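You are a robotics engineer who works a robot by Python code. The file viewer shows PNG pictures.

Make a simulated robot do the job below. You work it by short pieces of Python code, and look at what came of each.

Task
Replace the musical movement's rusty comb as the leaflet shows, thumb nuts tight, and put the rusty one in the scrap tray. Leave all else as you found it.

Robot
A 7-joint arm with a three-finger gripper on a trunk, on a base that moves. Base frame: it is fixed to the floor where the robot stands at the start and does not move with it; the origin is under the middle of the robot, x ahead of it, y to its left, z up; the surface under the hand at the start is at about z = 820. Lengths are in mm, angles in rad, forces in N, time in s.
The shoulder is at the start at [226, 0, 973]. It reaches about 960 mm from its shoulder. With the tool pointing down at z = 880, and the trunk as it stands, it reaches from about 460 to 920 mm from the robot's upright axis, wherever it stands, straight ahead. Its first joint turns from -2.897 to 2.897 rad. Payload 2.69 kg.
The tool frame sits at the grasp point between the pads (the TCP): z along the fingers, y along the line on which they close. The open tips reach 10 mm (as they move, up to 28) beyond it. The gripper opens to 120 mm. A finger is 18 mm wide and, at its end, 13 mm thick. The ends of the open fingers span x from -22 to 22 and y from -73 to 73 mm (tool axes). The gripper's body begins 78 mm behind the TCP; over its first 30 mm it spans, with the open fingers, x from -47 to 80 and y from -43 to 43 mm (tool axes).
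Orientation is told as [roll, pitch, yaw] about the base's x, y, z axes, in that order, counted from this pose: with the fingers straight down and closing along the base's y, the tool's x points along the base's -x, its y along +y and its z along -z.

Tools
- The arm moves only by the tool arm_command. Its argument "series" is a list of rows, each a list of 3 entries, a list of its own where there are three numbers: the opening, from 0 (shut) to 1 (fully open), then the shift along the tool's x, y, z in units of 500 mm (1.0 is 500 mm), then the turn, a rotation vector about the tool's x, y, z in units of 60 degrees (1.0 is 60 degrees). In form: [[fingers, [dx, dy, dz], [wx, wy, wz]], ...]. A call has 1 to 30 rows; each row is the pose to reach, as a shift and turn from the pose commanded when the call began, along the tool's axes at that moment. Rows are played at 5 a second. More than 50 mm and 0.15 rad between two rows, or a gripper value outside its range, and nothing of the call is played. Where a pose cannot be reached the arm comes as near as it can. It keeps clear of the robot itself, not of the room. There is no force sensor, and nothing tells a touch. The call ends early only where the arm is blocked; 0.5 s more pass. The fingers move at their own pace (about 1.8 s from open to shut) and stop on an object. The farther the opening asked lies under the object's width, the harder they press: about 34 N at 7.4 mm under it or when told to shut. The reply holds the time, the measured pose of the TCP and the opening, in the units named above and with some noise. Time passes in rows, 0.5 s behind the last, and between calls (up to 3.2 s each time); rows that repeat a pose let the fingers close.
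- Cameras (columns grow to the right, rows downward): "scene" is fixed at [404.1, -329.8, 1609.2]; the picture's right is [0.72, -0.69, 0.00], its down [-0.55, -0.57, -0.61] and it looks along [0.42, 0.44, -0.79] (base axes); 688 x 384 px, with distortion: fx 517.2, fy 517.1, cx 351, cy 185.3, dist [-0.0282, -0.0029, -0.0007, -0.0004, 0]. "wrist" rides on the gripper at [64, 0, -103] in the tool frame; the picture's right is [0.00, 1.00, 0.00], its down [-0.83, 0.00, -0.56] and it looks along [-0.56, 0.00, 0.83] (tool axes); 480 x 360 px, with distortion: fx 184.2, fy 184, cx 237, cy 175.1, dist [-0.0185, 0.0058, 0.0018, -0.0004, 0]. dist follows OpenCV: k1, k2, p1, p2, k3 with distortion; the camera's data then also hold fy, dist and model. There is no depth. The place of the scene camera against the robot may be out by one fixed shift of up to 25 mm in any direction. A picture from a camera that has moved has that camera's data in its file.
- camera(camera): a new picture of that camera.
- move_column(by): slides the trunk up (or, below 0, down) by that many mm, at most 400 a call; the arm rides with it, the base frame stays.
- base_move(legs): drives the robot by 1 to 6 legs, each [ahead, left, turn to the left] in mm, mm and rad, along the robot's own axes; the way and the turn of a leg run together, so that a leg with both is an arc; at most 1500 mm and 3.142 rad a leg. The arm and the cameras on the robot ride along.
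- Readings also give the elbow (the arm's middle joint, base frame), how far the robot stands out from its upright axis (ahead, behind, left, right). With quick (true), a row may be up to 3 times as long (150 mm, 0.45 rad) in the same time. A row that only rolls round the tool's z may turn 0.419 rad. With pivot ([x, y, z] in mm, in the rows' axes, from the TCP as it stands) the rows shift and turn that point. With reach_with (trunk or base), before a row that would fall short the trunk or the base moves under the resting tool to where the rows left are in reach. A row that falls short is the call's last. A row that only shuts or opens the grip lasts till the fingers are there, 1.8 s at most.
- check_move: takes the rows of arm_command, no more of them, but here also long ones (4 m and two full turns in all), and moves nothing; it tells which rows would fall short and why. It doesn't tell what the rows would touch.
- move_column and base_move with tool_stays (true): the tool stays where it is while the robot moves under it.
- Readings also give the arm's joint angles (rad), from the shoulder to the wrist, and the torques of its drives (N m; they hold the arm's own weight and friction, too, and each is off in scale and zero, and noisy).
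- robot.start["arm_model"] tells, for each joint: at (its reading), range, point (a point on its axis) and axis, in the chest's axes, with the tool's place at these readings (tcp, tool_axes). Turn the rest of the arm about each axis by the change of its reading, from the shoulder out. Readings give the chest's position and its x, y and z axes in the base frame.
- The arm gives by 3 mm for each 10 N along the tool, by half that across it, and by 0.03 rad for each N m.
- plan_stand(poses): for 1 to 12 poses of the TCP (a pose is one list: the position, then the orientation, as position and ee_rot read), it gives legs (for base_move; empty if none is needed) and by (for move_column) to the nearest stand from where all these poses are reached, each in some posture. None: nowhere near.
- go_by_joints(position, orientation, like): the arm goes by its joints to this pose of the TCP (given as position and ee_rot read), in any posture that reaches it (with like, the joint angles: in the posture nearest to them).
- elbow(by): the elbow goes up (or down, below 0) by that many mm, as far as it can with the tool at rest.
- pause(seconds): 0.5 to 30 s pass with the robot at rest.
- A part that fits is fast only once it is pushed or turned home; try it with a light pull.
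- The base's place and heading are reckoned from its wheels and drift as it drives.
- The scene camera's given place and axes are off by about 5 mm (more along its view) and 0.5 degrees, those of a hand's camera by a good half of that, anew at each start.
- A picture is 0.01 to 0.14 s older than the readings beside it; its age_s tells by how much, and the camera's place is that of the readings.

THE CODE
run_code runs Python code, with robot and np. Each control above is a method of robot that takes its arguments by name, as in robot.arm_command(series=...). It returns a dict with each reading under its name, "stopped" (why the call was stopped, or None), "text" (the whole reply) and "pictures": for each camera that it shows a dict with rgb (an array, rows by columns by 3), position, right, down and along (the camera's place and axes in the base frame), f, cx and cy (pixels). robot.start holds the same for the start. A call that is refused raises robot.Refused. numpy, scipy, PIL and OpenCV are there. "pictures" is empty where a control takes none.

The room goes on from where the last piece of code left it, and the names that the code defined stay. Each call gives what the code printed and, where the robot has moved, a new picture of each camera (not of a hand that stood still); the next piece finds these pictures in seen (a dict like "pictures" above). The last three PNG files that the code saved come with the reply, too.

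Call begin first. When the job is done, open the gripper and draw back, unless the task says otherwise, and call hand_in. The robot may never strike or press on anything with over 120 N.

Request:
begin()

```text
The code runs in /workdir/runs/start0.
time_s: 0.0
position: [571.7, -16.9, 986.4]
ee_rot: [-0.001, 0.0, -0.001]
finger_gap: 119.9
joint angles: [-1.045, 1.829, 0.993, 2.077, 1.037, 1.915, 1.939]
joint torques: [-1.26, 11.76, -8.08, -3.8, -0.05, 0.08, 0.0]
elbow: [424.6, 280.6, 1079.5]
trunk travel left (down, up): [-550.0, 63.0]
robot x, y, heading: [-1.7, 4.4, 0.002]
stands out: [619.0, 306.0, 349.0, 306.0]
chest position: [126.0, 0.9, 973.2]
chest axes: [[1.0, 0.0, 0.0], [0.0, 1.0, 0.0], [0.0, 0.0, 1.0]]
at 0 s; pictures: scene, wrist
```

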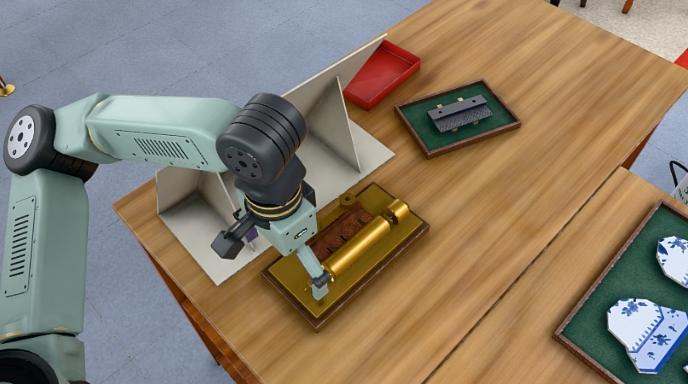

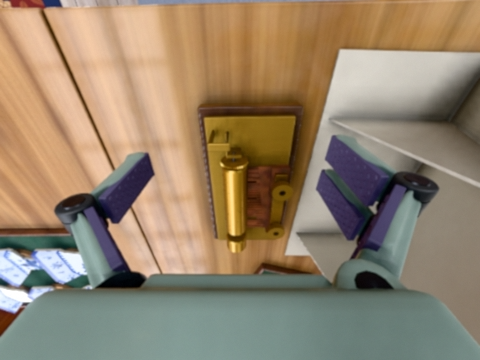

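```python
import json, cv2
from PIL import Image
s=robot.start
print(s.keys())
for k,v in s.items():
    if k!='pictures': print(k,v)
for k,p in s['pictures'].items():
    print(k,{a:b for a,b in p.items() if a!='rgb'})
im=Image.fromarray(s['pictures']['scene']['rgb']); im.resize((688*2,384*2),Image.LANCZOS).save('a.png')
im.crop((240,150,450,345)).resize((210*5,195*5),Image.LANCZOS).save('b.png')
im.crop((330,20,540,180)).resize((210*5,160*5),Image.LANCZOS).save('c.png')
```

```text
dict_keys(['stopped', 'text', 'time_s', 'position', 'ee_rot', 'finger_gap', 'joint angles', 'joint torques', 'elbow', 'trunk travel left (down, up)', 'robot x, y, heading', 'stands out', 'chest position', 'chest axes', 'pictures', 'arm_model'])
stopped None
text time_s: 0.0
position: [571.7, -16.9, 986.4]
ee_rot: [-0.001, 0.0, -0.001]
finger_gap: 119.9
joint angles: [-1.045, 1.829, 0.993, 2.077, 1.037, 1.915, 1.939]
joint torques: [-1.26, 11.76, -8.08, -3.8, -0.05, 0.08, 0.0]
elbow: [424.6, 280.6, 1079.5]
trunk travel left (down, up): [-550.0, 63.0]
robot x, y, heading: [-1.7, 4.4, 0.002]
stands out: [619.0, 306.0, 349.0, 306.0]
chest position: [126.0, 0.9, 973.2]
chest axes: [[1.0, 0.0, 0.0], [0.0, 1.0, 0.0], [0.0, 0.0, 1.0]]
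time_s 0.0
position [571.7, -16.9, 986.4]
ee_rot [-0.001, 0.0, -0.001]
finger_gap 119.9
joint angles [-1.045, 1.829, 0.993, 2.077, 1.037, 1.915, 1.939]
joint torques [-1.26, 11.76, -8.08, -3.8, -0.05, 0.08, 0.0]
elbow [424.6, 280.6, 1079.5]
trunk travel left (down, up) [-550.0, 63.0]
robot x, y, heading [-1.7, 4.4, 0.002]
stands out [619.0, 306.0, 349.0, 306.0]
chest position [126.0, 0.9, 973.2]
chest axes [[1.0, 0.0, 0.0], [0.0, 1.0, 0.0], [0.0, 0.0, 1.0]]
arm_model {'at': [-1.04563, 1.82841, 0.99344, 2.07694, 1.0376, 1.9155, 1.93906], 'range': [[-2.86234, 2.86234], [-1.15192, 2.16421], [-2.56563, 2.56563], [0.03491, 2.56563], [-2.86234, 2.86234], [-2.00713, 2.00713], [-3.00197, 3.00197]], 'point': [[100.0, 0.0, 100.0], [100.0, 0.0, 0.0], [152.4, 90.4, 27.5], [297.7, 282.2, 110.3], [362.8, 197.6, 166.2], [445.5, -17.4, 249.0], [445.6, -17.4, 179.0]], 'axis': [[0.0, 0.0, -1.0], [0.8652, -0.5013, 0.0], [0.4848, 0.8367, 0.2547], [0.5793, -0.089, -0.8102], [0.3381, -0.8782, 0.3382], [0.9332, 0.3594, 0.0003], [0.0004, -0.0002, -1.0]], 'slides': [False, False, False, False, False, False, False], 'tcp': [445.6, -17.5, 13.6], 'tool_axes': [[-1.0, 0.0006, -0.0004], [0.0006, 1.0, -0.0002], [0.0004, -0.0002, -1.0]]}
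scene {'position': array([ 404.1, -329.8, 1609.2]), 'right': array([ 0.7249, -0.6888,  0.    ]), 'down': array([-0.546 , -0.5746, -0.6096]), 'along': array([ 0.4199,  0.4419, -0.7927]), 'f': 517.2, 'cx': 351.0, 'cy': 185.3, 'fy': 517.1, 'dist': array([-0.0282, -0.0029, -0.0007, -0.0004,  0.    ]), 'model': 'radial', 'age_s': 0.098}
wrist {'position': array([ 507.7,  -17.8, 1089. ]), 'right': array([-0.0044,  1.    , -0.0016]), 'down': array([0.8301, 0.0046, 0.5576]), 'along': array([ 0.5576,  0.0011, -0.8301]), 'f': 184.2, 'cx': 237.0, 'cy': 175.1, 'fy': 184.0, 'dist': array([-0.0185,  0.0058,  0.0018, -0.0004,  0.    ]), 'model': 'radial', 'age_s': 0.117}
at 0 s; pictures: a.png, b.png, c.png
```

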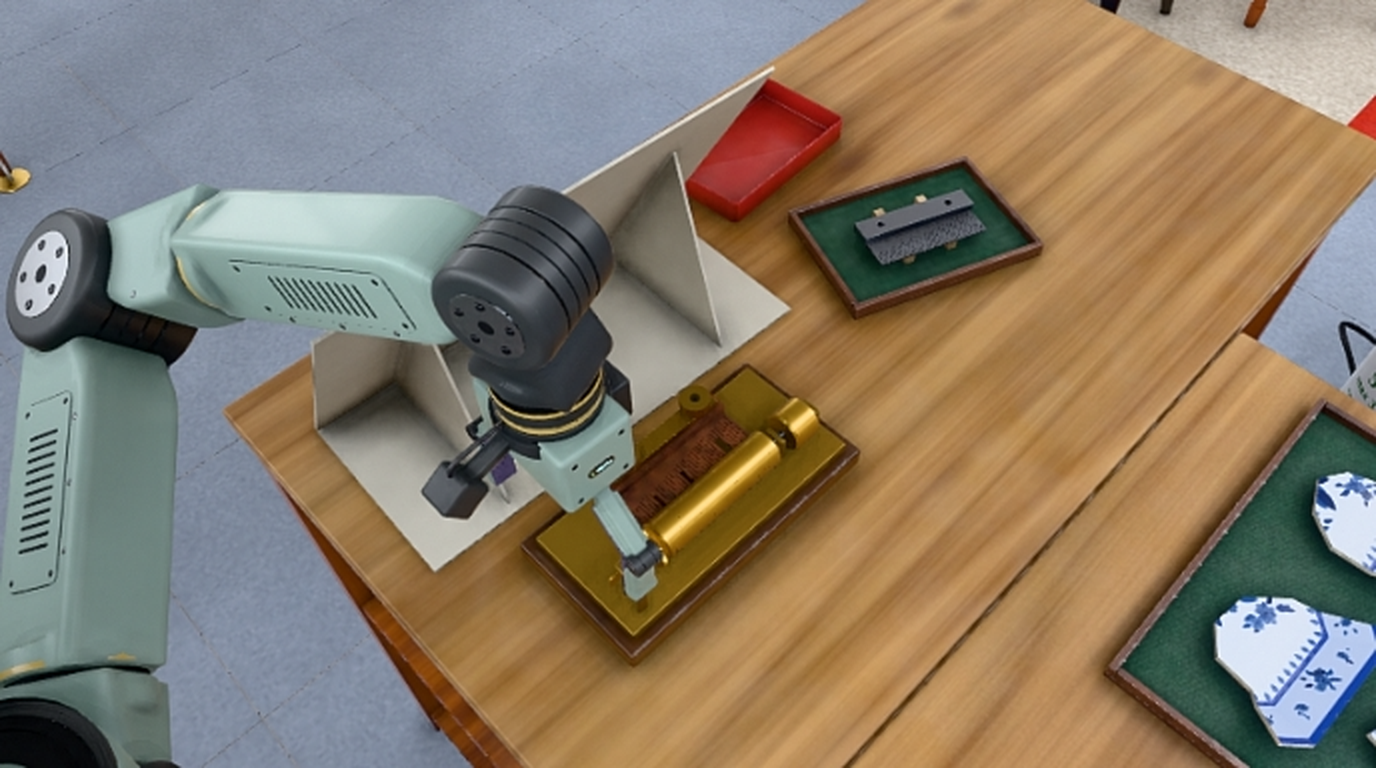

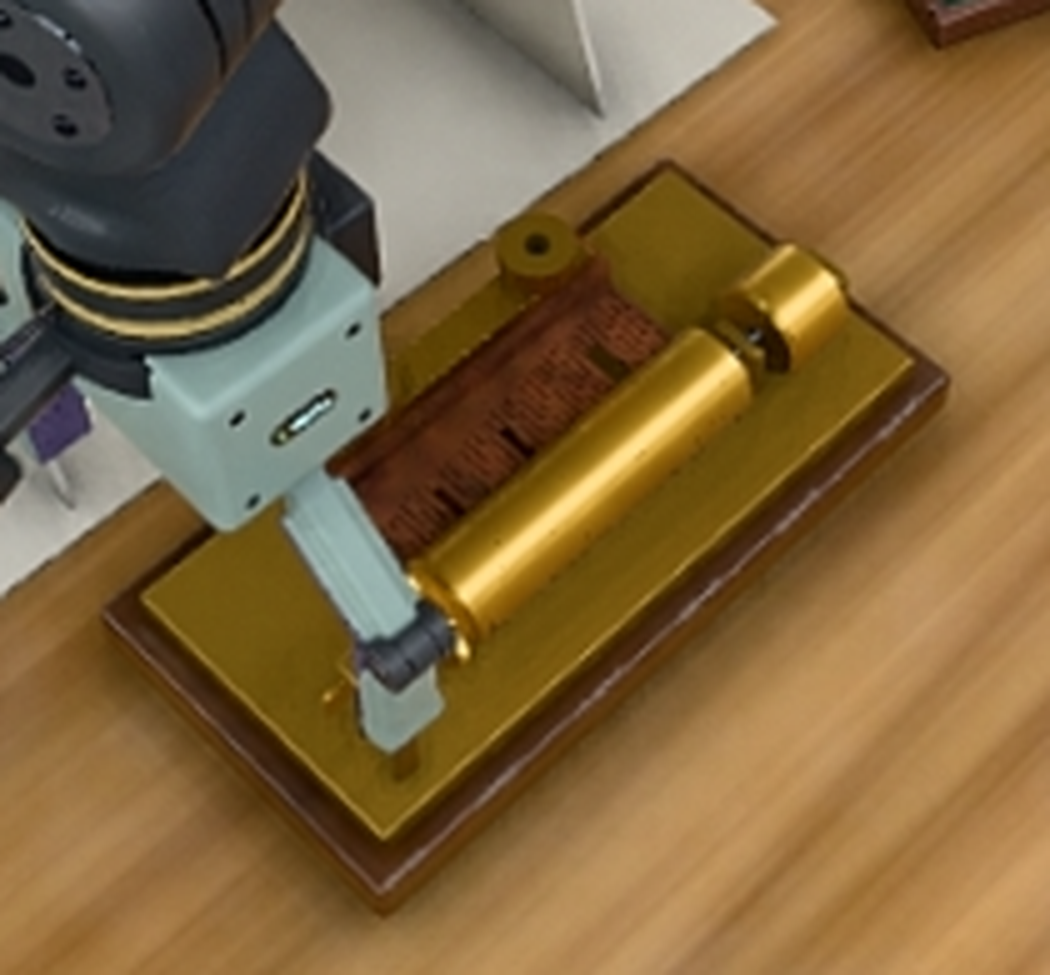

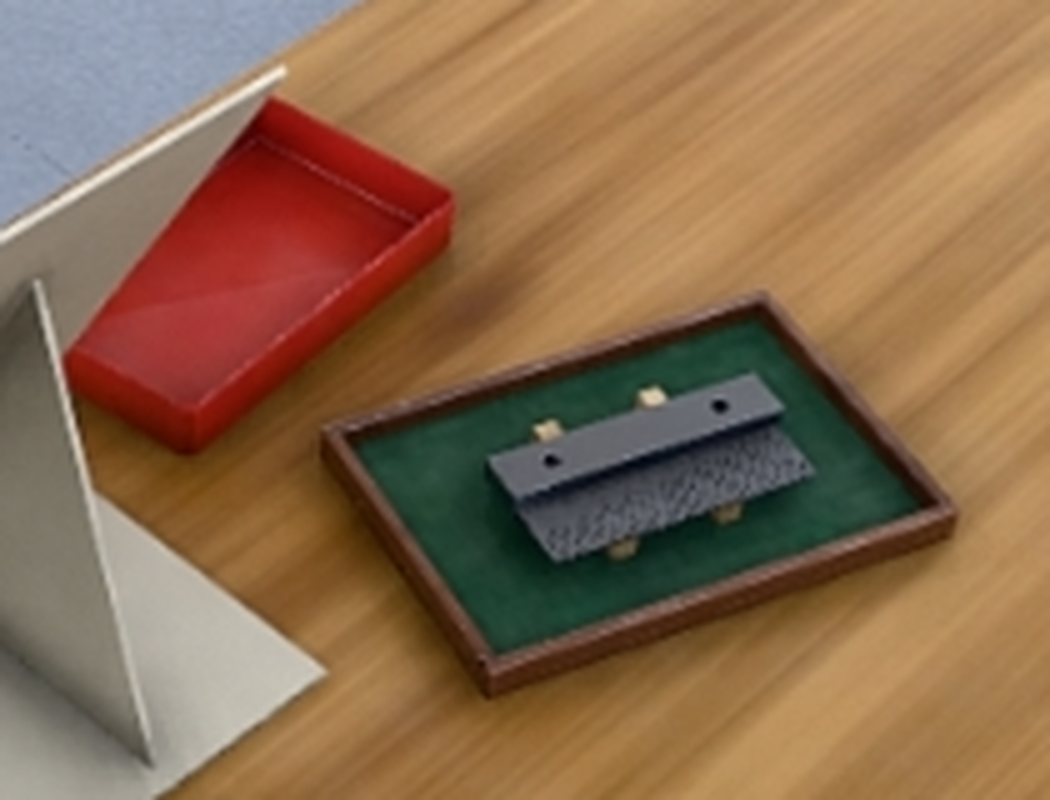

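```python
from scipy.spatial.transform import Rotation as Rot
def K(p): return np.array([[p['f'],0,p['cx']],[0,p.get('fy',p['f']),p['cy']],[0,0,1.]])
def Rc(p): return np.array([p['right'],p['down'],p['along']]).T
def ray(p,u,v):
    q=cv2.undistortPoints(np.array([[[u,v]]],float),K(p),np.array(p['dist']))[0,0]
    d=Rc(p)@np.array([q[0],q[1],1.]); return np.array(p['position']),d/np.linalg.norm(d)
def onz(p,u,v,z):
    o,d=ray(p,u,v); return o+d*(z-o[2])/d[2]
def proj(p,X):
    X=np.atleast_2d(np.array(X,float)); c=(X-p['position'])@Rc(p)
    return cv2.projectPoints(c,np.zeros(3),np.zeros(3),K(p),np.array(p['dist']))[0][:,0]
def tri(obs):
    A=np.zeros((3,3));b=np.zeros(3)
    for p,u,v in obs:
        o,d=ray(p,u,v);M=np.eye(3)-np.outer(d,d);A+=M;b+=M@o
    X=np.linalg.solve(A,b)
    return X,[np.round(proj(p,X)[0]-(u,v),1) for p,u,v in obs]
np.set_printoptions(precision=2,suppress=True,linewidth=150)
S0=s['pictures']['scene'];W0=s['pictures']['wrist']
for n,(u,v) in dict(tablecorner=(112,206),stand_a=(218,285),stand_b=(395,155),stand_c=(158,214),mv1=(316,332),mv2=(430,230),mv3=(261,275),tray1=(428,159),tray2=(521,126),tray3=(394,110),red1=(368,110),red2=(420,68),tfar=(440,0)).items():
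    print(n,onz(S0,u,v,820))
print('stand a',tri([(S0,218,285),(W0,340,49)]))
print('stand b',tri([(S0,395,155),(W0,286,255)]))
for z in (950,1000,1050,1100): print(z,onz(S0,386,34,z),onz(S0,156,171,z))
```

```text
tablecorner [462.91 383.58 820.  ]
stand_a [514.44 110.78 820.  ]
stand_b [939.55 104.91 820.  ]
stand_c [516.65 307.71 820.  ]
mv1 [580.02 -64.23 820.  ]
mv2 [855.42 -62.06 820.  ]
mv3 [578.54  76.   820.  ]
tray1 [979.87  52.02 820.  ]
tray2 [1192.5   -23.19  820.  ]
tray3 [1031.71  195.27  820.  ]
red1 [990.79 234.09 820.  ]
red2 [1177.19  249.7   820.  ]
tfar [1424.85  399.03  820.  ]
stand a (array([504.48,  74.44, 887.39]), [array([-0.8, -0.3]), array([-1.6,  0.8])])
stand b (array([948.53, 112.07, 806.65]), [array([0. , 0.1]), array([0.1, 0. ])])
950 [1079.61  275.33  950.  ] [540.64 280.63 950.  ]
1000 [1028.37  229.44 1000.  ] [ 530.28  234.33 1000.  ]
1050 [ 977.14  183.54 1050.  ] [ 519.93  188.03 1050.  ]
1100 [ 925.9   137.64 1100.  ] [ 509.57  141.72 1100.  ]
at 0 s; pictures: none, as the robot has not moved
```

```python
R0=np.diag([-1.,1,-1])
def RR(rpy): return Rot.from_euler('xyz',rpy).as_matrix()@R0
def RPY(R): return Rot.from_matrix(R@R0).as_euler('xyz')
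AM=s['arm_model']
def fk(q,chest=None,axes=None):
    R=np.eye(3);t=np.zeros(3);pts=[]
    for i in range(7):
        p=np.array(AM['point'][i]);a=np.array(AM['axis'][i]);a=a/np.linalg.norm(a)
        pts.append(R@p+t)
        Ri=Rot.from_rotvec(a*(q[i]-AM['at'][i])).as_matrix()
        t=R@(p-Ri@p)+t;R=R@Ri
    pts.append(R@np.array(AM['tcp'])+t)
    Rt=R@np.array(AM['tool_axes']).T
    pts=np.array(pts)
    if chest is not None:
        A=np.array(axes).T; pts=pts@A.T+chest; Rt=A@Rt
    return pts,Rt
st={'p':np.array(s['position']),'R':RR(s['ee_rot']),'g':1.0,'last':s}
def show(r,full=False):
    st['last']=r
    print('t',r['time_s'],'pos',r['position'],'rot',r['ee_rot'],'gap',r['finger_gap'],'stopped',r['stopped'])
    if full: print(' q',r['joint angles'],'tau',r['joint torques'],'elbow',r['elbow'],'trunk',r['trunk travel left (down, up)'],'base',r['robot x, y, heading'])
def sync(r):
    st['p']=np.array(r['position'],float);st['R']=RR(r['ee_rot']);st['last']=r
def mkrows(poses):
    rows=[]
    for p,R,g in poses:
        d=st['R'].T@(np.array(p)-st['p'])/500
        w=Rot.from_matrix(st['R'].T@R).as_rotvec()/(np.pi/3)
        rows.append([float(g),[float(x) for x in d],[float(x) for x in w]])
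    return rows
def play(poses,**kw):
    for i in range(0,len(poses),30):
        ch=poses[i:i+30]
        r=robot.arm_command(series=mkrows(ch),**kw)
        st['last']=r
        st['p']=np.array(ch[-1][0],float);st['R']=ch[-1][1];st['g']=ch[-1][2]
        if r['stopped']:
            print('STOPPED',r['text']);sync(r);break
    return r
def interp(p0,Ra,p1,Rb,g,step=30,astep=0.12):
    w=Rot.from_matrix(Ra.T@Rb).as_rotvec()
    n=max(1,int(np.ceil(max(np.linalg.norm(p1-p0)/step,np.linalg.norm(w)/astep))))
    return [(p0+(p1-p0)*k/n,Ra@Rot.from_rotvec(w*k/n).as_matrix(),g) for k in range(1,n+1)]
def go(p=None,rpy=None,g=None,step=30,astep=0.12,R=None,hold=0,full=False,quiet=False,**kw):
    p=st['p'] if p is None else np.array(p,float)
    if R is None: R=st['R'] if rpy is None else RR(rpy)
    g=st['g'] if g is None else g
    ps=interp(st['p'],st['R'],p,R,g,step,astep)
    ps+= [ps[-1]]*hold
    r=play(ps,**kw)
    if not quiet: show(r,full)
    return r
def check(p,rpy=None,R=None):
    R=RR(rpy) if R is None else R
    r=robot.check_move(series=mkrows([(p,R,st['g'])]));print(r['text']);return r
def cam(n='wrist'):
    return robot.camera(camera=n)['pictures'][n]
def save(p,name,box=None,k=2,flip=False):
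    im=Image.fromarray(p['rgb'])
    if box: im=im.crop(box)
    im=im.resize((int(im.width*k),int(im.height*k)),Image.BICUBIC)
    if flip: im=im.rotate(180)
    im.save(name)
print(fk(s['joint angles'],np.array(s['chest position']),s['chest axes']))
r=robot.move_column(by=60);show(r,True);sync(r)
r=go(st['p']+[0,0,100],[0,0,0],full=True)
print(r['text'])
```

```text
(array([[ 226.  ,    0.9 , 1073.2 ],
       [ 226.  ,    0.9 ,  973.2 ],
       [ 278.45,   91.25, 1000.76],
       [ 423.84,  282.92, 1083.72],
       [ 488.83,  198.25, 1139.63],
       [ 571.31,  -16.84, 1222.41],
       [ 571.43,  -16.87, 1152.41],
       [ 571.48,  -17.02,  987.01]]), array([[-1.,  0.,  0.],
       [ 0.,  1., -0.],
       [-0., -0., -1.]]))
t 1.3 pos [571.7, -17.7, 1046.2] rot [-0.001, 0.0, -0.001] gap 119.9 stopped None
 q [-1.045, 1.824, 0.995, 2.079, 1.04, 1.915, 1.937] tau [-0.91, 12.19, -8.39, -4.01, -0.12, 0.11, 0.03] elbow [425.1, 279.4, 1142.3] trunk [-610.0, 3.0] base [-1.7, 4.4, 0.002]
t 2.6 pos [573.2, -14.3, 1145.5] rot [-0.003, 0.0, -0.003] gap 119.9 stopped None
 q [-1.042, 2.016, 0.899, 1.848, 0.895, 2.005, 2.025] tau [-0.87, 11.28, -7.16, -4.28, -0.02, 0.08, 0.0] elbow [409.5, 257.7, 1210.2] trunk [-610.0, 3.0] base [-1.7, 4.4, 0.002]
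time_s: 2.6
position: [573.2, -14.3, 1145.5]
ee_rot: [-0.003, 0.0, -0.003]
finger_gap: 119.9
joint angles: [-1.042, 2.016, 0.899, 1.848, 0.895, 2.005, 2.025]
joint torques: [-0.87, 11.28, -7.16, -4.28, -0.02, 0.08, 0.0]
elbow: [409.5, 257.7, 1210.2]
joints allow a turn about the tool's z of: [0.873, -5.061]
trunk travel left (down, up): [-610.0, 3.0]
robot x, y, heading: [-1.7, 4.4, 0.002]
stands out: [621.0, 306.0, 325.0, 306.0]
chest position: [126.3, 1.3, 1033.7]
chest axes: [[1.0, 0.0, -0.0001], [0.0, 1.0, 0.0], [0.0001, 0.0, 1.0]]
at 3 s; pictures: scene, wrist
```

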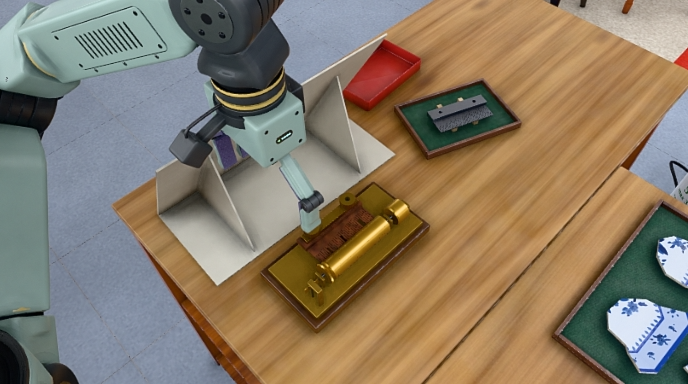

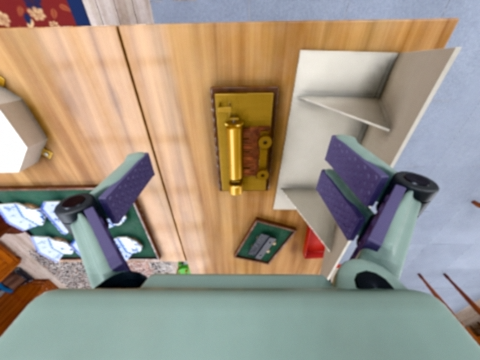

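```python
S1=seen['scene'];W1=seen['wrist']
save(W1,'a.png',k=3); save(S1,'b.png',k=2)
print('top near',tri([(S1,156,171),(W1,460,47)]))
print('base near back',tri([(S1,218,285),(W1,300,50),(W0,340,49)]))
print('base near front',tri([(S1,158,214),(W1,398,52)]))
print('base far back',tri([(S1,395,155),(W1,274,209),(W0,286,255)]))
print('table corner',tri([(S1,112,206),(W1,457,19)]))
print('gusset top near',tri([(S1,214,167),(W1,390,130)]))
```

```text
top near (array([ 504.65,  120.65, 1118.06]), [array([1. , 2.5]), array([7. , 1.4])])
base near back (array([505.21,  94.25, 852.32]), [array([-3. ,  1.2]), array([-2.3,  1.8]), array([1.6, 2.3])])
base near front (array([503.82, 233.45, 911.09]), [array([0.3, 0.2]), array([ 0.5, -0.1])])
base far back (array([944.63, 110.65, 806.81]), [array([-0.8,  1.4]), array([0.3, 1.5]), array([-0.2, -0.8])])
table corner (array([459.19, 338.61, 867.78]), [array([0.4, 0.7]), array([ 1.1, -0. ])])
gusset top near (array([ 546.84,   61.61, 1151.06]), [array([-6.9, -2.1]), array([-17.6,   6.4])])
at 3 s; pictures: a.png, b.png
```

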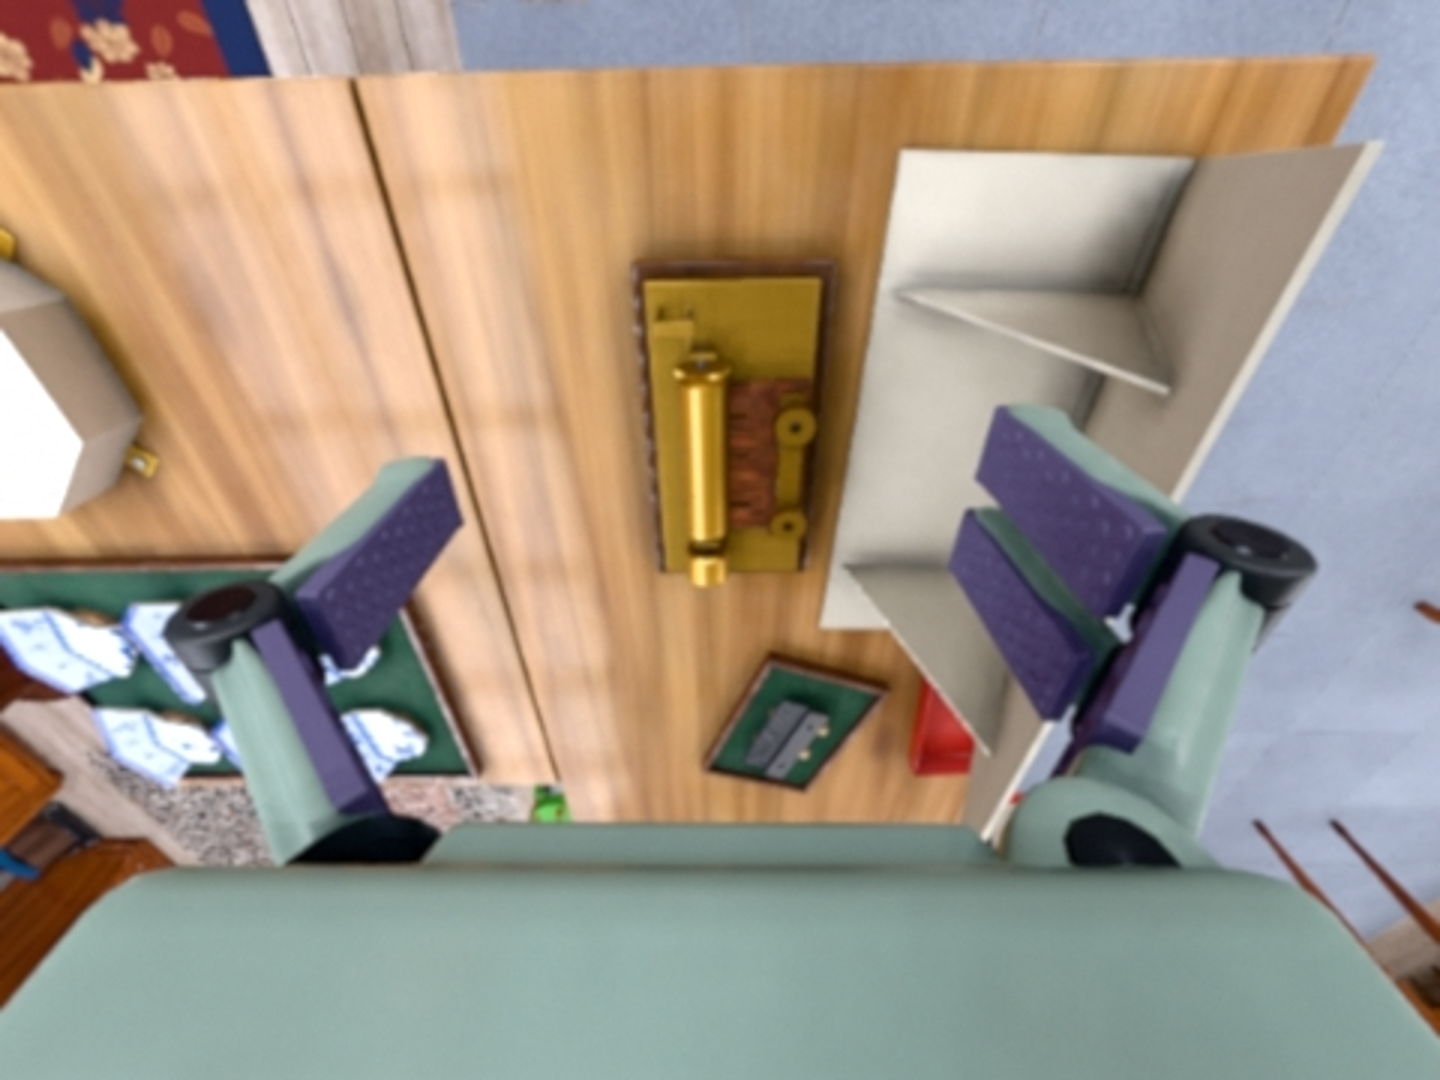

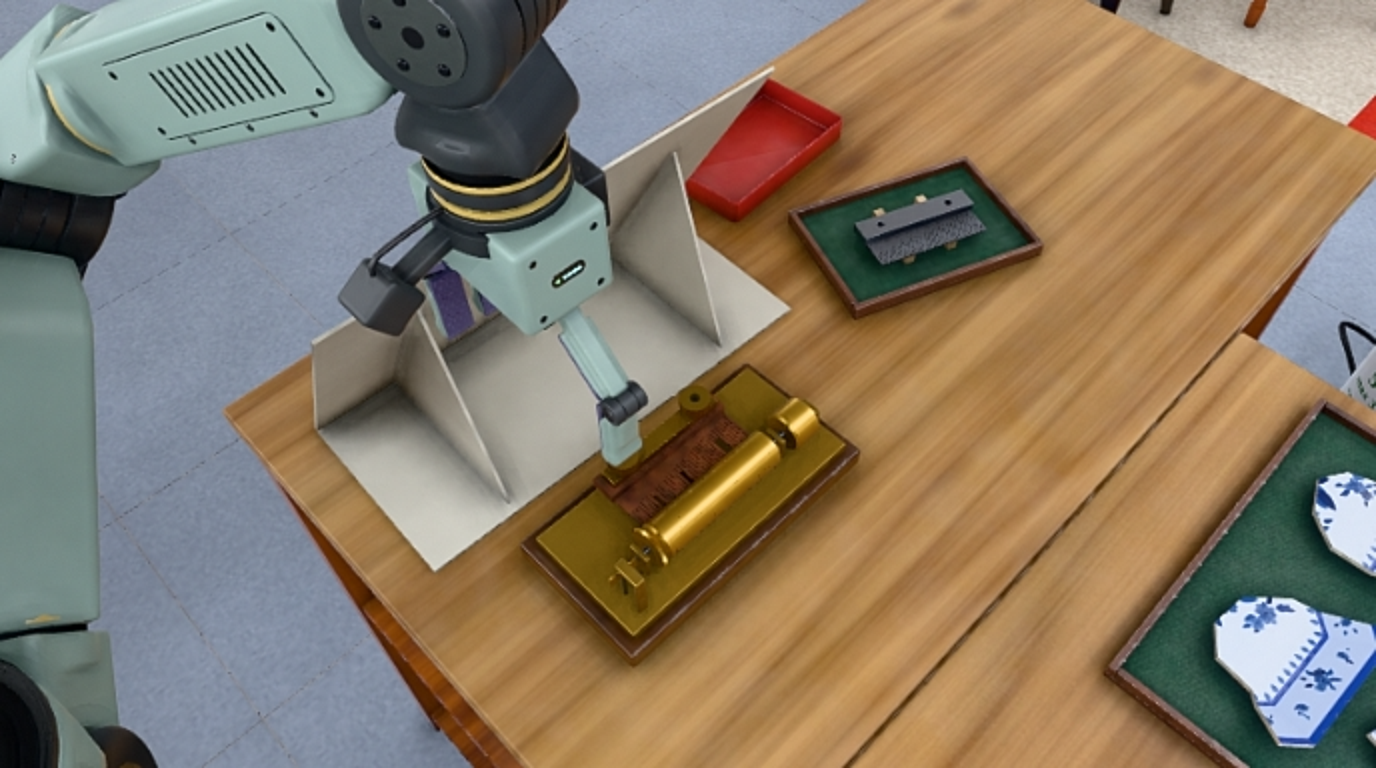

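```python
print('top far',tri([(S1,386,34),(W1,329,281)]))
for n,uv in dict(nb=(300,50),nf=(398,52),fb=(274,209),tc=(457,19)).items(): print(n,onz(W1,*uv,820))
CAMT=np.array([64,0,-103.])
def tcp_for_cam(c,R): return np.array(c)-R@CAMT
from scipy.optimize import least_squares
def ik(p,R,q0,chest=None,axes=None,w=0.5):
    L=st['last']; chest=np.array(L['chest position']) if chest is None else chest; axes=L['chest axes'] if axes is None else axes
    rg=np.array(AM['range']); q0=np.clip(q0,rg[:,0]+1e-3,rg[:,1]-1e-3)
    def f(q):
        P,Rt=fk(q,chest,axes)
        return np.r_[P[-1]-p,300*Rot.from_matrix(R.T@Rt).as_rotvec(),w*(q-q0)]
    o=least_squares(f,q0,bounds=(rg[:,0],rg[:,1]))
    return o.x,np.linalg.norm(f(o.x)[:6]),fk(o.x,chest,axes)[0]
for tilt in (0,15,25):
    R=Rot.from_euler('x',-tilt,degrees=True).as_matrix()@RR([0,0,-np.pi/2])
    p=tcp_for_cam([725,470,1130],R)
    print(tilt,p,R[:,2],R@np.array([-.56,0,.83]),RPY(R))
    check(p,R=R)
    for q7 in (-2,2.5):
        q0=np.array(st['last']['joint angles']);q0[6]=q7
        q,e,P=ik(p,R,q0);print(q,e,P[3],P[5])
```

```text
top far (array([1048.67,  249.06,  981.22]), [array([-0.5, -0.7]), array([-0.6, -0.4])])
nb [502.   107.08 820.  ]
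nf [502.85 299.58 820.  ]
fb [924.84 105.1  820.  ]
tc [453.04 380.92 820.  ]
0 [ 725.  406. 1027.] [ 0.  0. -1.] [ 0.   -0.56 -0.83] [ 0.    0.   -1.57]
would fall short: row 1 (row 1: joint 6, 7 at its end (1 is at the shoulder); short by 303.0 mm and 1.012 rad; another posture of the arm reaches the last pose; with reach_with the robot looks for a place from which the rows are in reach)
[-1.14  1.87  1.4   0.88  1.44  1.89 -1.35] 0.003504124464563256 [ 400.01  298.17 1145.85] [ 725.07  405.86 1262.4 ]
[-1.28  1.69  1.14  2.09  1.54  2.01  3.  ] 399.8025608373372 [ 357.89  333.54 1090.17] [ 600.     92.63 1209.29]
15 [ 725.    381.52 1047.07] [ 0.   -0.26 -0.97] [ 0.   -0.76 -0.66] [-0.   -0.26 -1.57]
would fall short: row 1 (row 1: joint 6, 7 at its end (1 is at the shoulder); short by 280.0 mm and 1.012 rad; another posture of the arm reaches the last pose; with reach_with the robot looks for a place from which the rows are in reach)
[-1.05  1.89  1.41  0.61  1.25  2.01 -1.27] 0.007874401862148646 [ 427.44  278.49 1150.28] [ 725.07  442.31 1274.49]
[-1.26  1.49  0.81  1.95  1.32  2.01  3.  ] 389.90154212915365 [ 361.76  336.73 1029.01] [ 577.32  183.4  1275.72]
25 [ 725.    368.47 1063.7 ] [ 0.   -0.42 -0.91] [ 0.   -0.86 -0.52] [-0.   -0.44 -1.57]
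would fall short: row 1 (row 1: joint 6, 7 at its end (1 is at the shoulder); short by 265.0 mm and 1.012 rad; no clear posture reaches the last pose from here; it does with the base 100.0 mm ahead and 0.0 to the left; it does with the tool turned by [0.524, 0.0, 0.0] rad about the base axes; with reach_with the robot looks for a place from which the rows are in reach)
[-0.85  2.06  2.57  0.35  0.13  2.01 -1.03] 3.07962751192441 [ 458.84  238.3  1177.39] [ 722.26  465.54 1276.47]
[-1.21  1.38  0.61  1.84  1.19  2.01  3.  ] 375.66202452743454 [373.32 329.21 991.92] [ 563.49  251.8  1289.72]
at 3 s; pictures: scene, wrist
```

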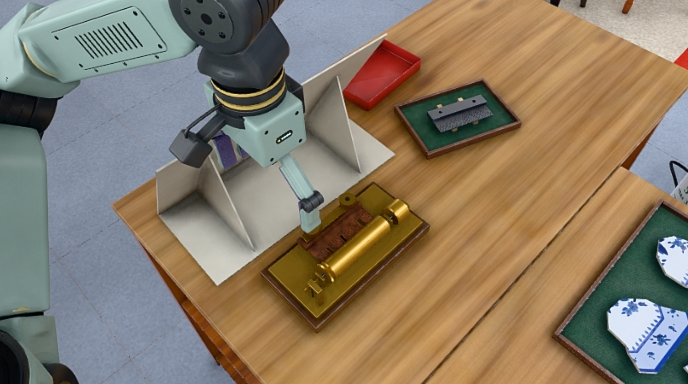

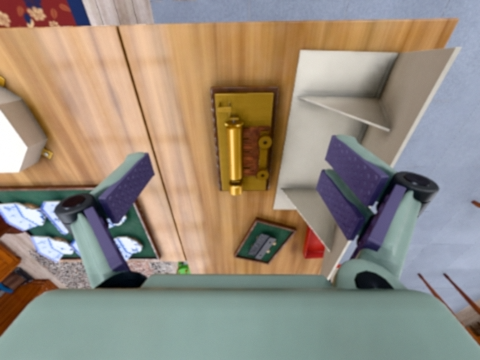

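```python
def tilted(yaw,tilt,az):
    # fingers lean by tilt toward azimuth az
    ax=np.array([np.sin(az),-np.cos(az),0])
    return Rot.from_rotvec(ax*tilt).as_matrix()@RR([0,0,yaw])
def path(wps,step=30,astep=0.12):
    p,R=st['p'],st['R'];out=[]
    for w in wps:
        g=w[2] if len(w)>2 else st['g']
        out+=interp(p,R,np.array(w[0],float),w[1],g,step,astep);p,R=np.array(w[0],float),w[1]
    return out
def chk(wps):
    r=robot.check_move(series=mkrows([(w[0],w[1],st['g']) for w in wps]));print(r['text'])
print(tilted(0,0.3,0)[:,2])
wps=[([600,0,1180],tilted(1.5,0.35,0)),([600,0,1190],tilted(3.0,0.35,0)),([600,200,1190],tilted(3.8,0.4,0.4)),([600,420,1180],tilted(4.71,0.4,0.8)),([660,470,1080],tilted(4.71,0.0,0.8))]
chk(wps)
```

```text
[ 0.3   0.   -0.96]
would fall short: row 3 (row 3: the arm would meet the robot's body; short by 118.0 mm and 3.229 rad; another posture of the arm reaches the last pose; with reach_with the robot looks for a place from which the rows are in reach)
at 3 s; pictures: scene, wrist
```

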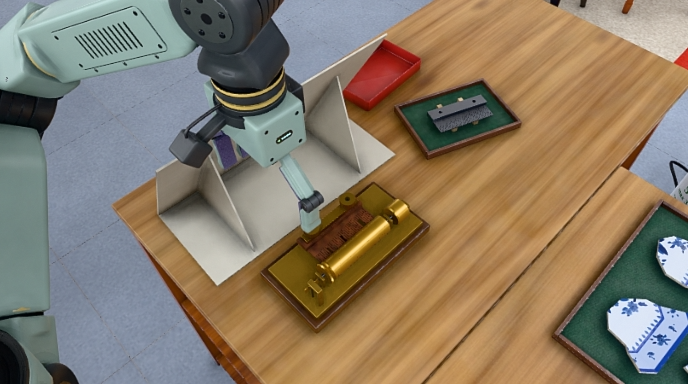

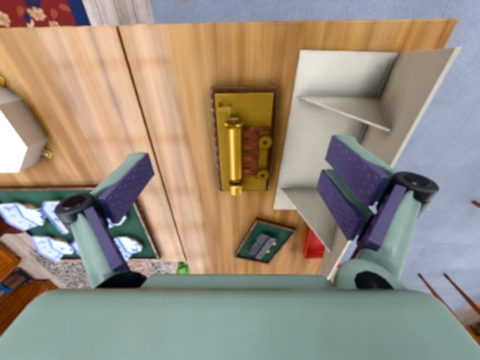

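```python
r=play(path(wps[:1]));show(r,True)
r=play(path(wps[1:2]));show(r,True)
chk(wps[2:])
```

```text
t 5.6 pos [599.3, -1.2, 1181.8] rot [-0.351, -0.023, 1.506] gap 119.9 stopped None
 q [-1.222, 2.091, 0.794, 1.92, 1.061, 1.806, 0.644] tau [-1.57, 9.26, -6.88, -5.26, 0.44, -0.37, 0.02] elbow [349.2, 272.7, 1234.9] trunk [-610.0, 3.0] base [-1.7, 4.4, 0.002]
t 8.5 pos [600.0, 1.0, 1190.5] rot [-0.046, 0.348, 2.997] gap 119.9 stopped None
 q [-1.203, 2.086, 0.78, 1.892, 1.068, 1.838, -0.857] tau [-0.93, 10.03, -6.84, -5.61, 0.34, -0.31, 0.04] elbow [356.9, 271.7, 1234.3] trunk [-610.0, 3.0] base [-1.7, 4.4, 0.002]
every row is in reach
at 9 s; pictures: scene, wrist
```

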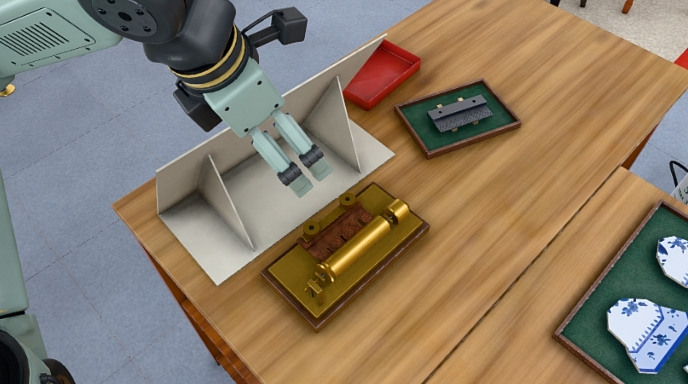

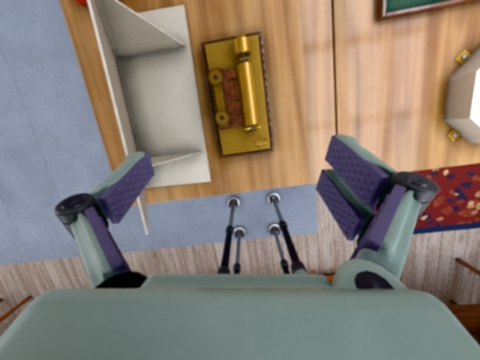

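```python
W2=seen['wrist'];S2=seen['scene']
save(W2,'a.png',k=3)
for uv in [(233,203),(274,198),(238,232),(274,229)]: print(onz(W2,*uv,0))
print('top near',tri([(W2,146,234),(W1,460,47),(S2,156,171)]))
print('base near back',tri([(W2,210,181),(W1,300,50),(W0,340,49)]))
print('base far back',tri([(W2,184,5),(W1,274,209),(W0,286,255)]))
r=play(path(wps[2:3]));show(r,True)
r=play(path(wps[3:4]));show(r,True)
```

```text
[ 97.93 148.12   0.  ]
[ 104.55 -163.14    0.  ]
[-150.56  140.64    0.  ]
[-152.86 -143.34    0.  ]
top near (array([ 506.96,  139.82, 1097.66]), [array([-0.3,  1.1]), array([1. , 6.5]), array([-0.5,  3.1])])
base near back (array([502.08, 104.68, 826.87]), [array([ 0.1, -0.3]), array([-0.2, -0. ]), array([ 1. , -0.6])])
base far back (array([913.7 , 100.53, 829.74]), [array([-1.2, -0. ]), array([-0.5, -0.4]), array([-0.4,  0.3])])
t 10.4 pos [598.1, 200.6, 1192.6] rot [0.105, 0.383, -2.465] gap 119.9 stopped None
 q [-1.515, 1.963, 0.785, 1.799, 1.265, 1.927, -1.147] tau [-1.07, 12.33, -7.49, -3.9, 0.47, -0.49, -0.04] elbow [270.1, 321.1, 1194.8] trunk [-610.0, 3.0] base [-1.7, 4.4, 0.002]
t 12.4 pos [598.7, 419.4, 1182.4] rot [0.287, 0.279, -1.532] gap 119.9 stopped None
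 q [-1.606, 1.957, 0.993, 1.4, 1.517, 1.874, -1.456] tau [-1.56, 15.73, -8.71, -2.0, 0.4, -0.63, -0.03] elbow [243.9, 327.9, 1186.3] trunk [-610.0, 3.0] base [-1.7, 4.4, 0.002]
at 12 s; pictures: scene, wrist, a.png
```

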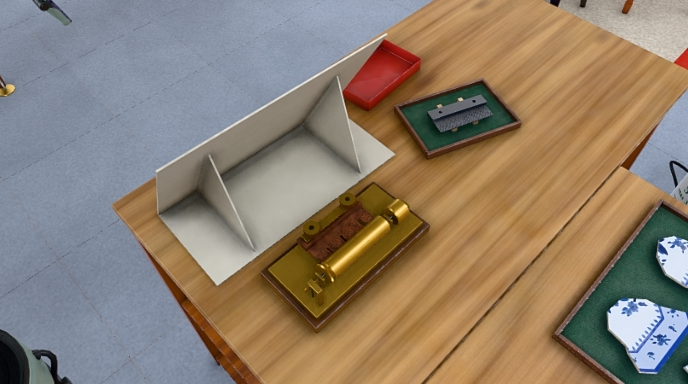

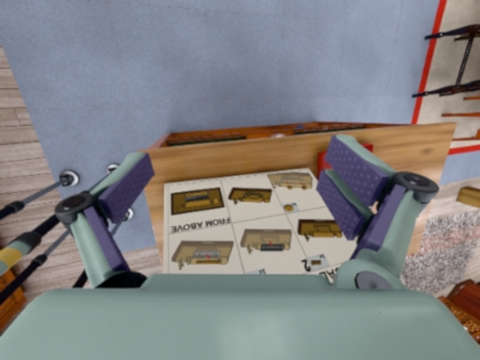

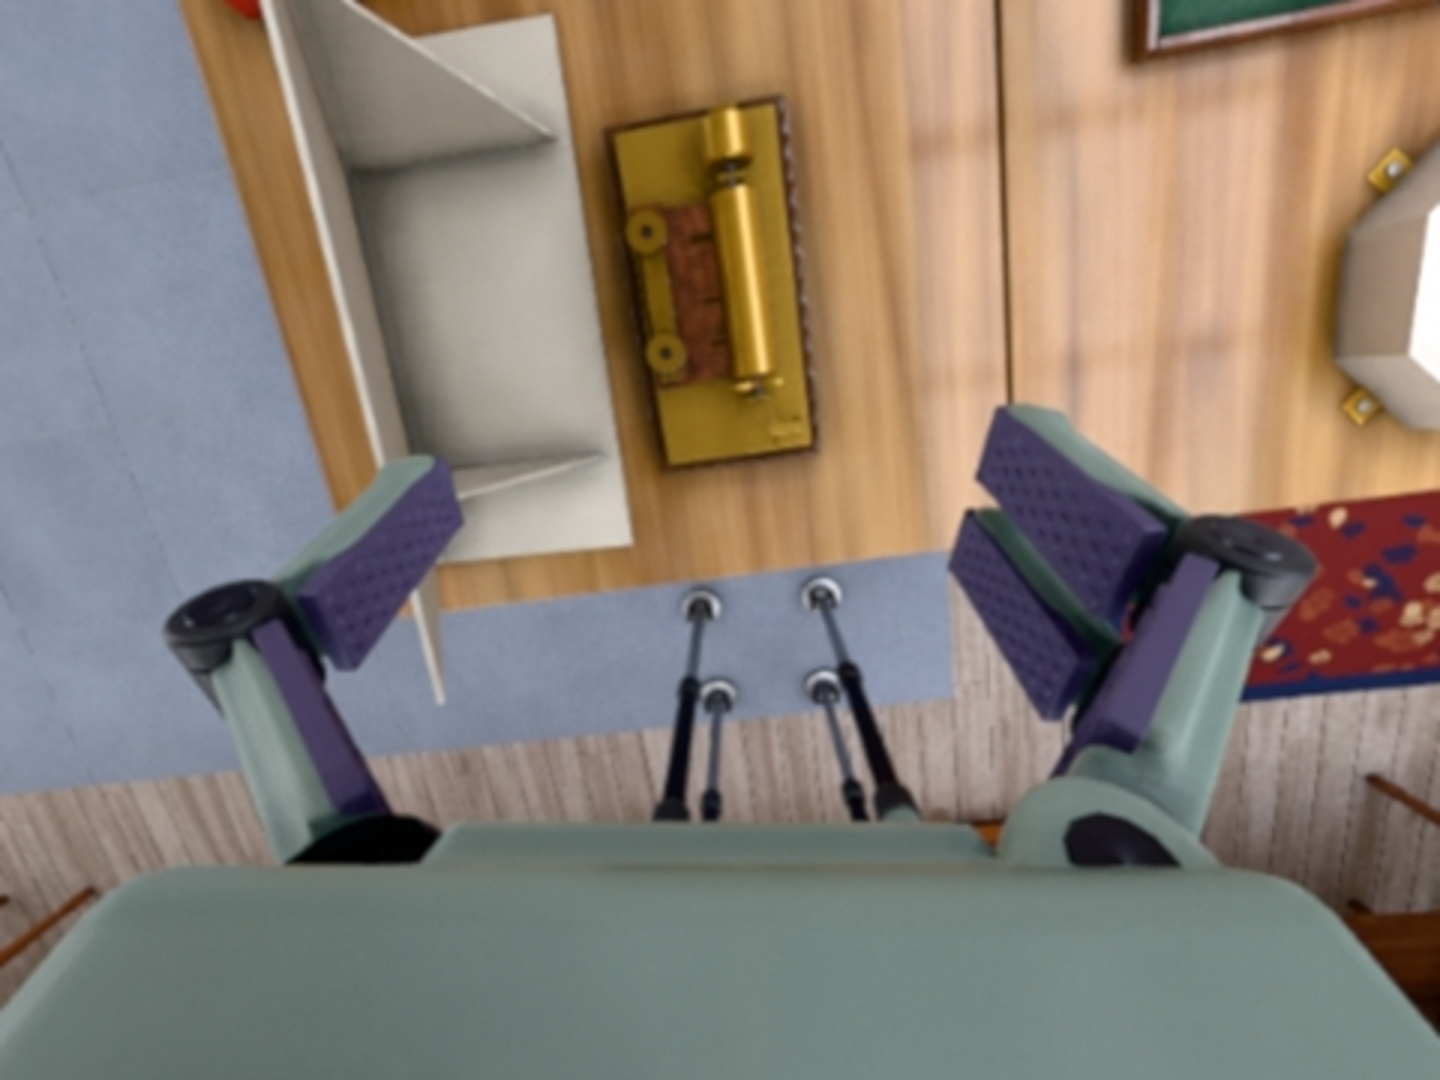

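```python
R=tilted(4.712,0.2,-np.pi/2)
wps=[([660,470,1080],tilted(4.712,0.0,0.8)),([705,400,1010],R)]
chk(wps)
r=play(path(wps));show(r,True)
L1=cam();save(L1,'a.png',k=3,flip=True)
```

```text
every row is in reach
t 14.6 pos [703.5, 397.7, 1008.7] rot [-0.001, -0.201, -1.569] gap 119.9 stopped None
 q [-1.19, 1.826, 1.395, 0.852, 1.285, 1.923, -1.335] tau [-0.93, 20.76, -7.74, -1.0, -0.36, -0.04, 0.07] elbow [388.1, 311.6, 1130.4] trunk [-610.0, 3.0] base [-1.7, 4.4, 0.002]
at 15 s; pictures: scene, wrist, a.png
```

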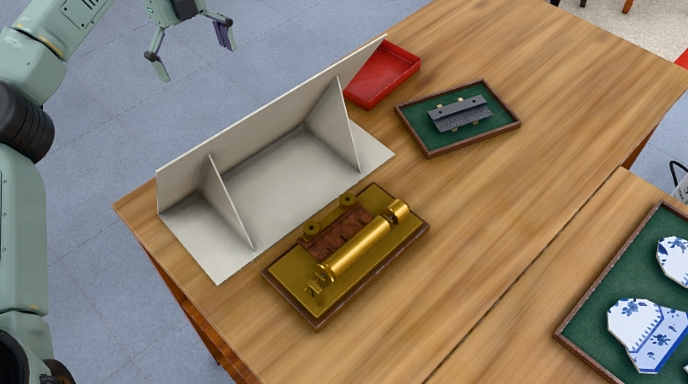

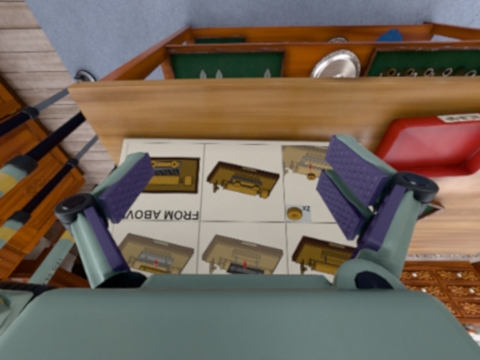

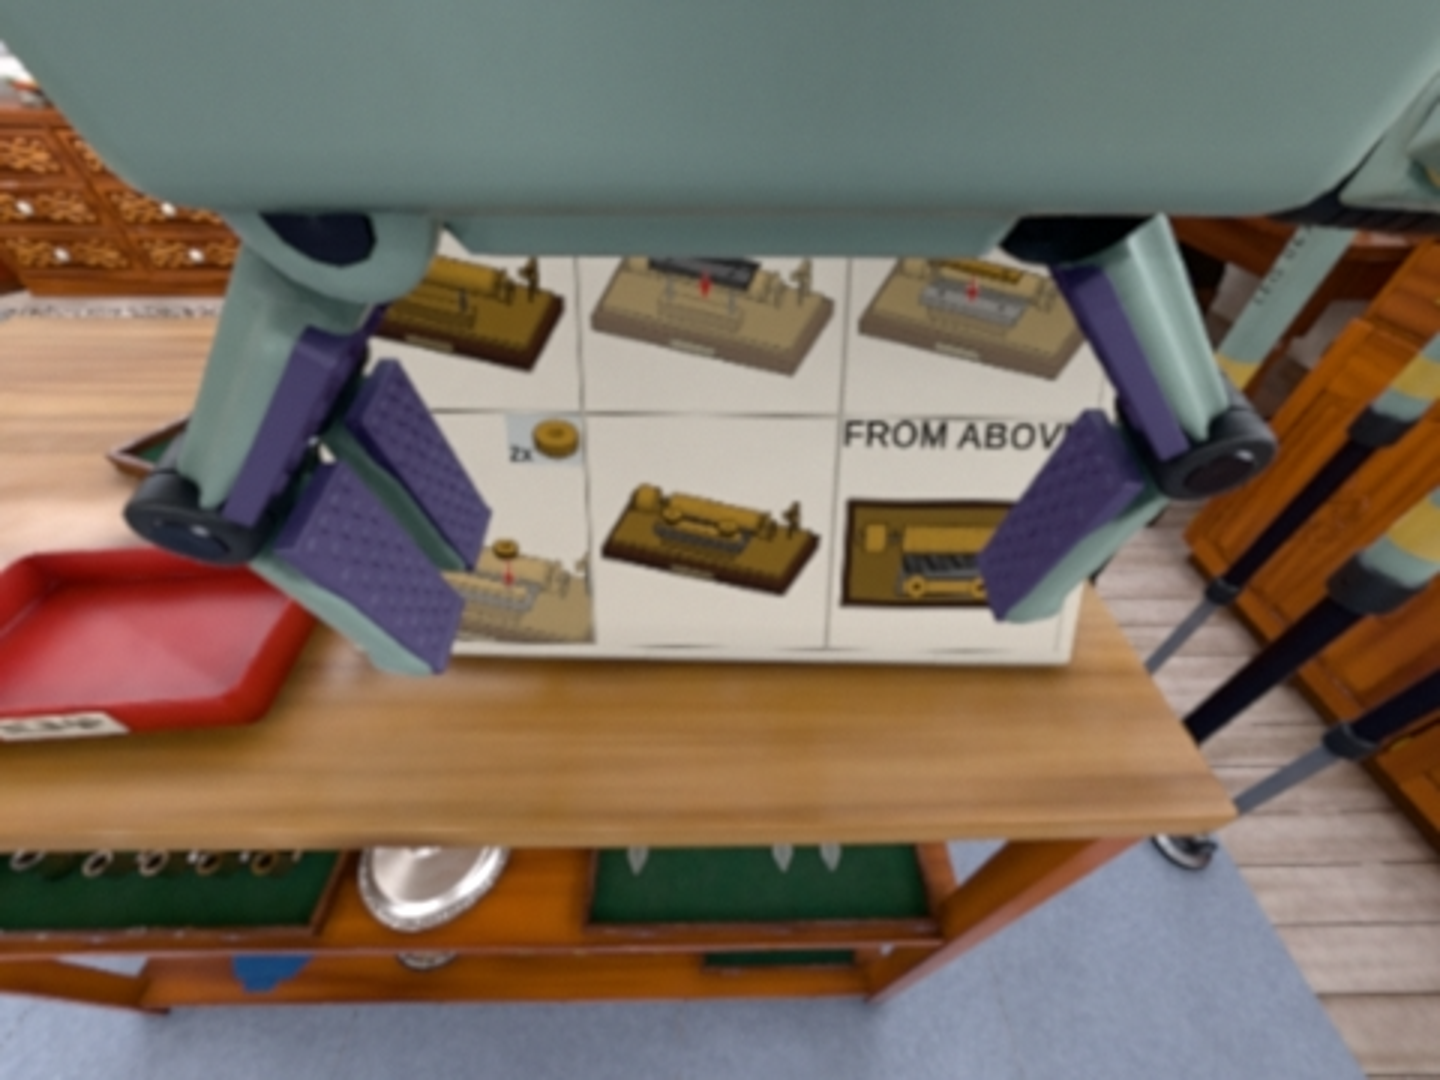

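```python
R=tilted(4.712,0.15,-np.pi/2)
wps=[([705,330,1100],R),([705,265,1115],R)]
chk(wps)
r=play(path(wps));show(r,True)
L2=cam();save(L2,'a.png',k=3,flip=True)
```

```text
every row is in reach
t 16.4 pos [707.5, 265.1, 1116.7] rot [0.002, -0.148, -1.567] gap 119.9 stopped None
 q [-1.178, 1.993, 1.281, 1.117, 1.126, 1.983, -1.702] tau [-0.8, 17.28, -8.33, -2.27, -0.32, 0.0, 0.05] elbow [383.1, 287.5, 1190.9] trunk [-610.0, 3.0] base [-1.7, 4.4, 0.002]
at 16 s; pictures: scene, wrist, a.png
```

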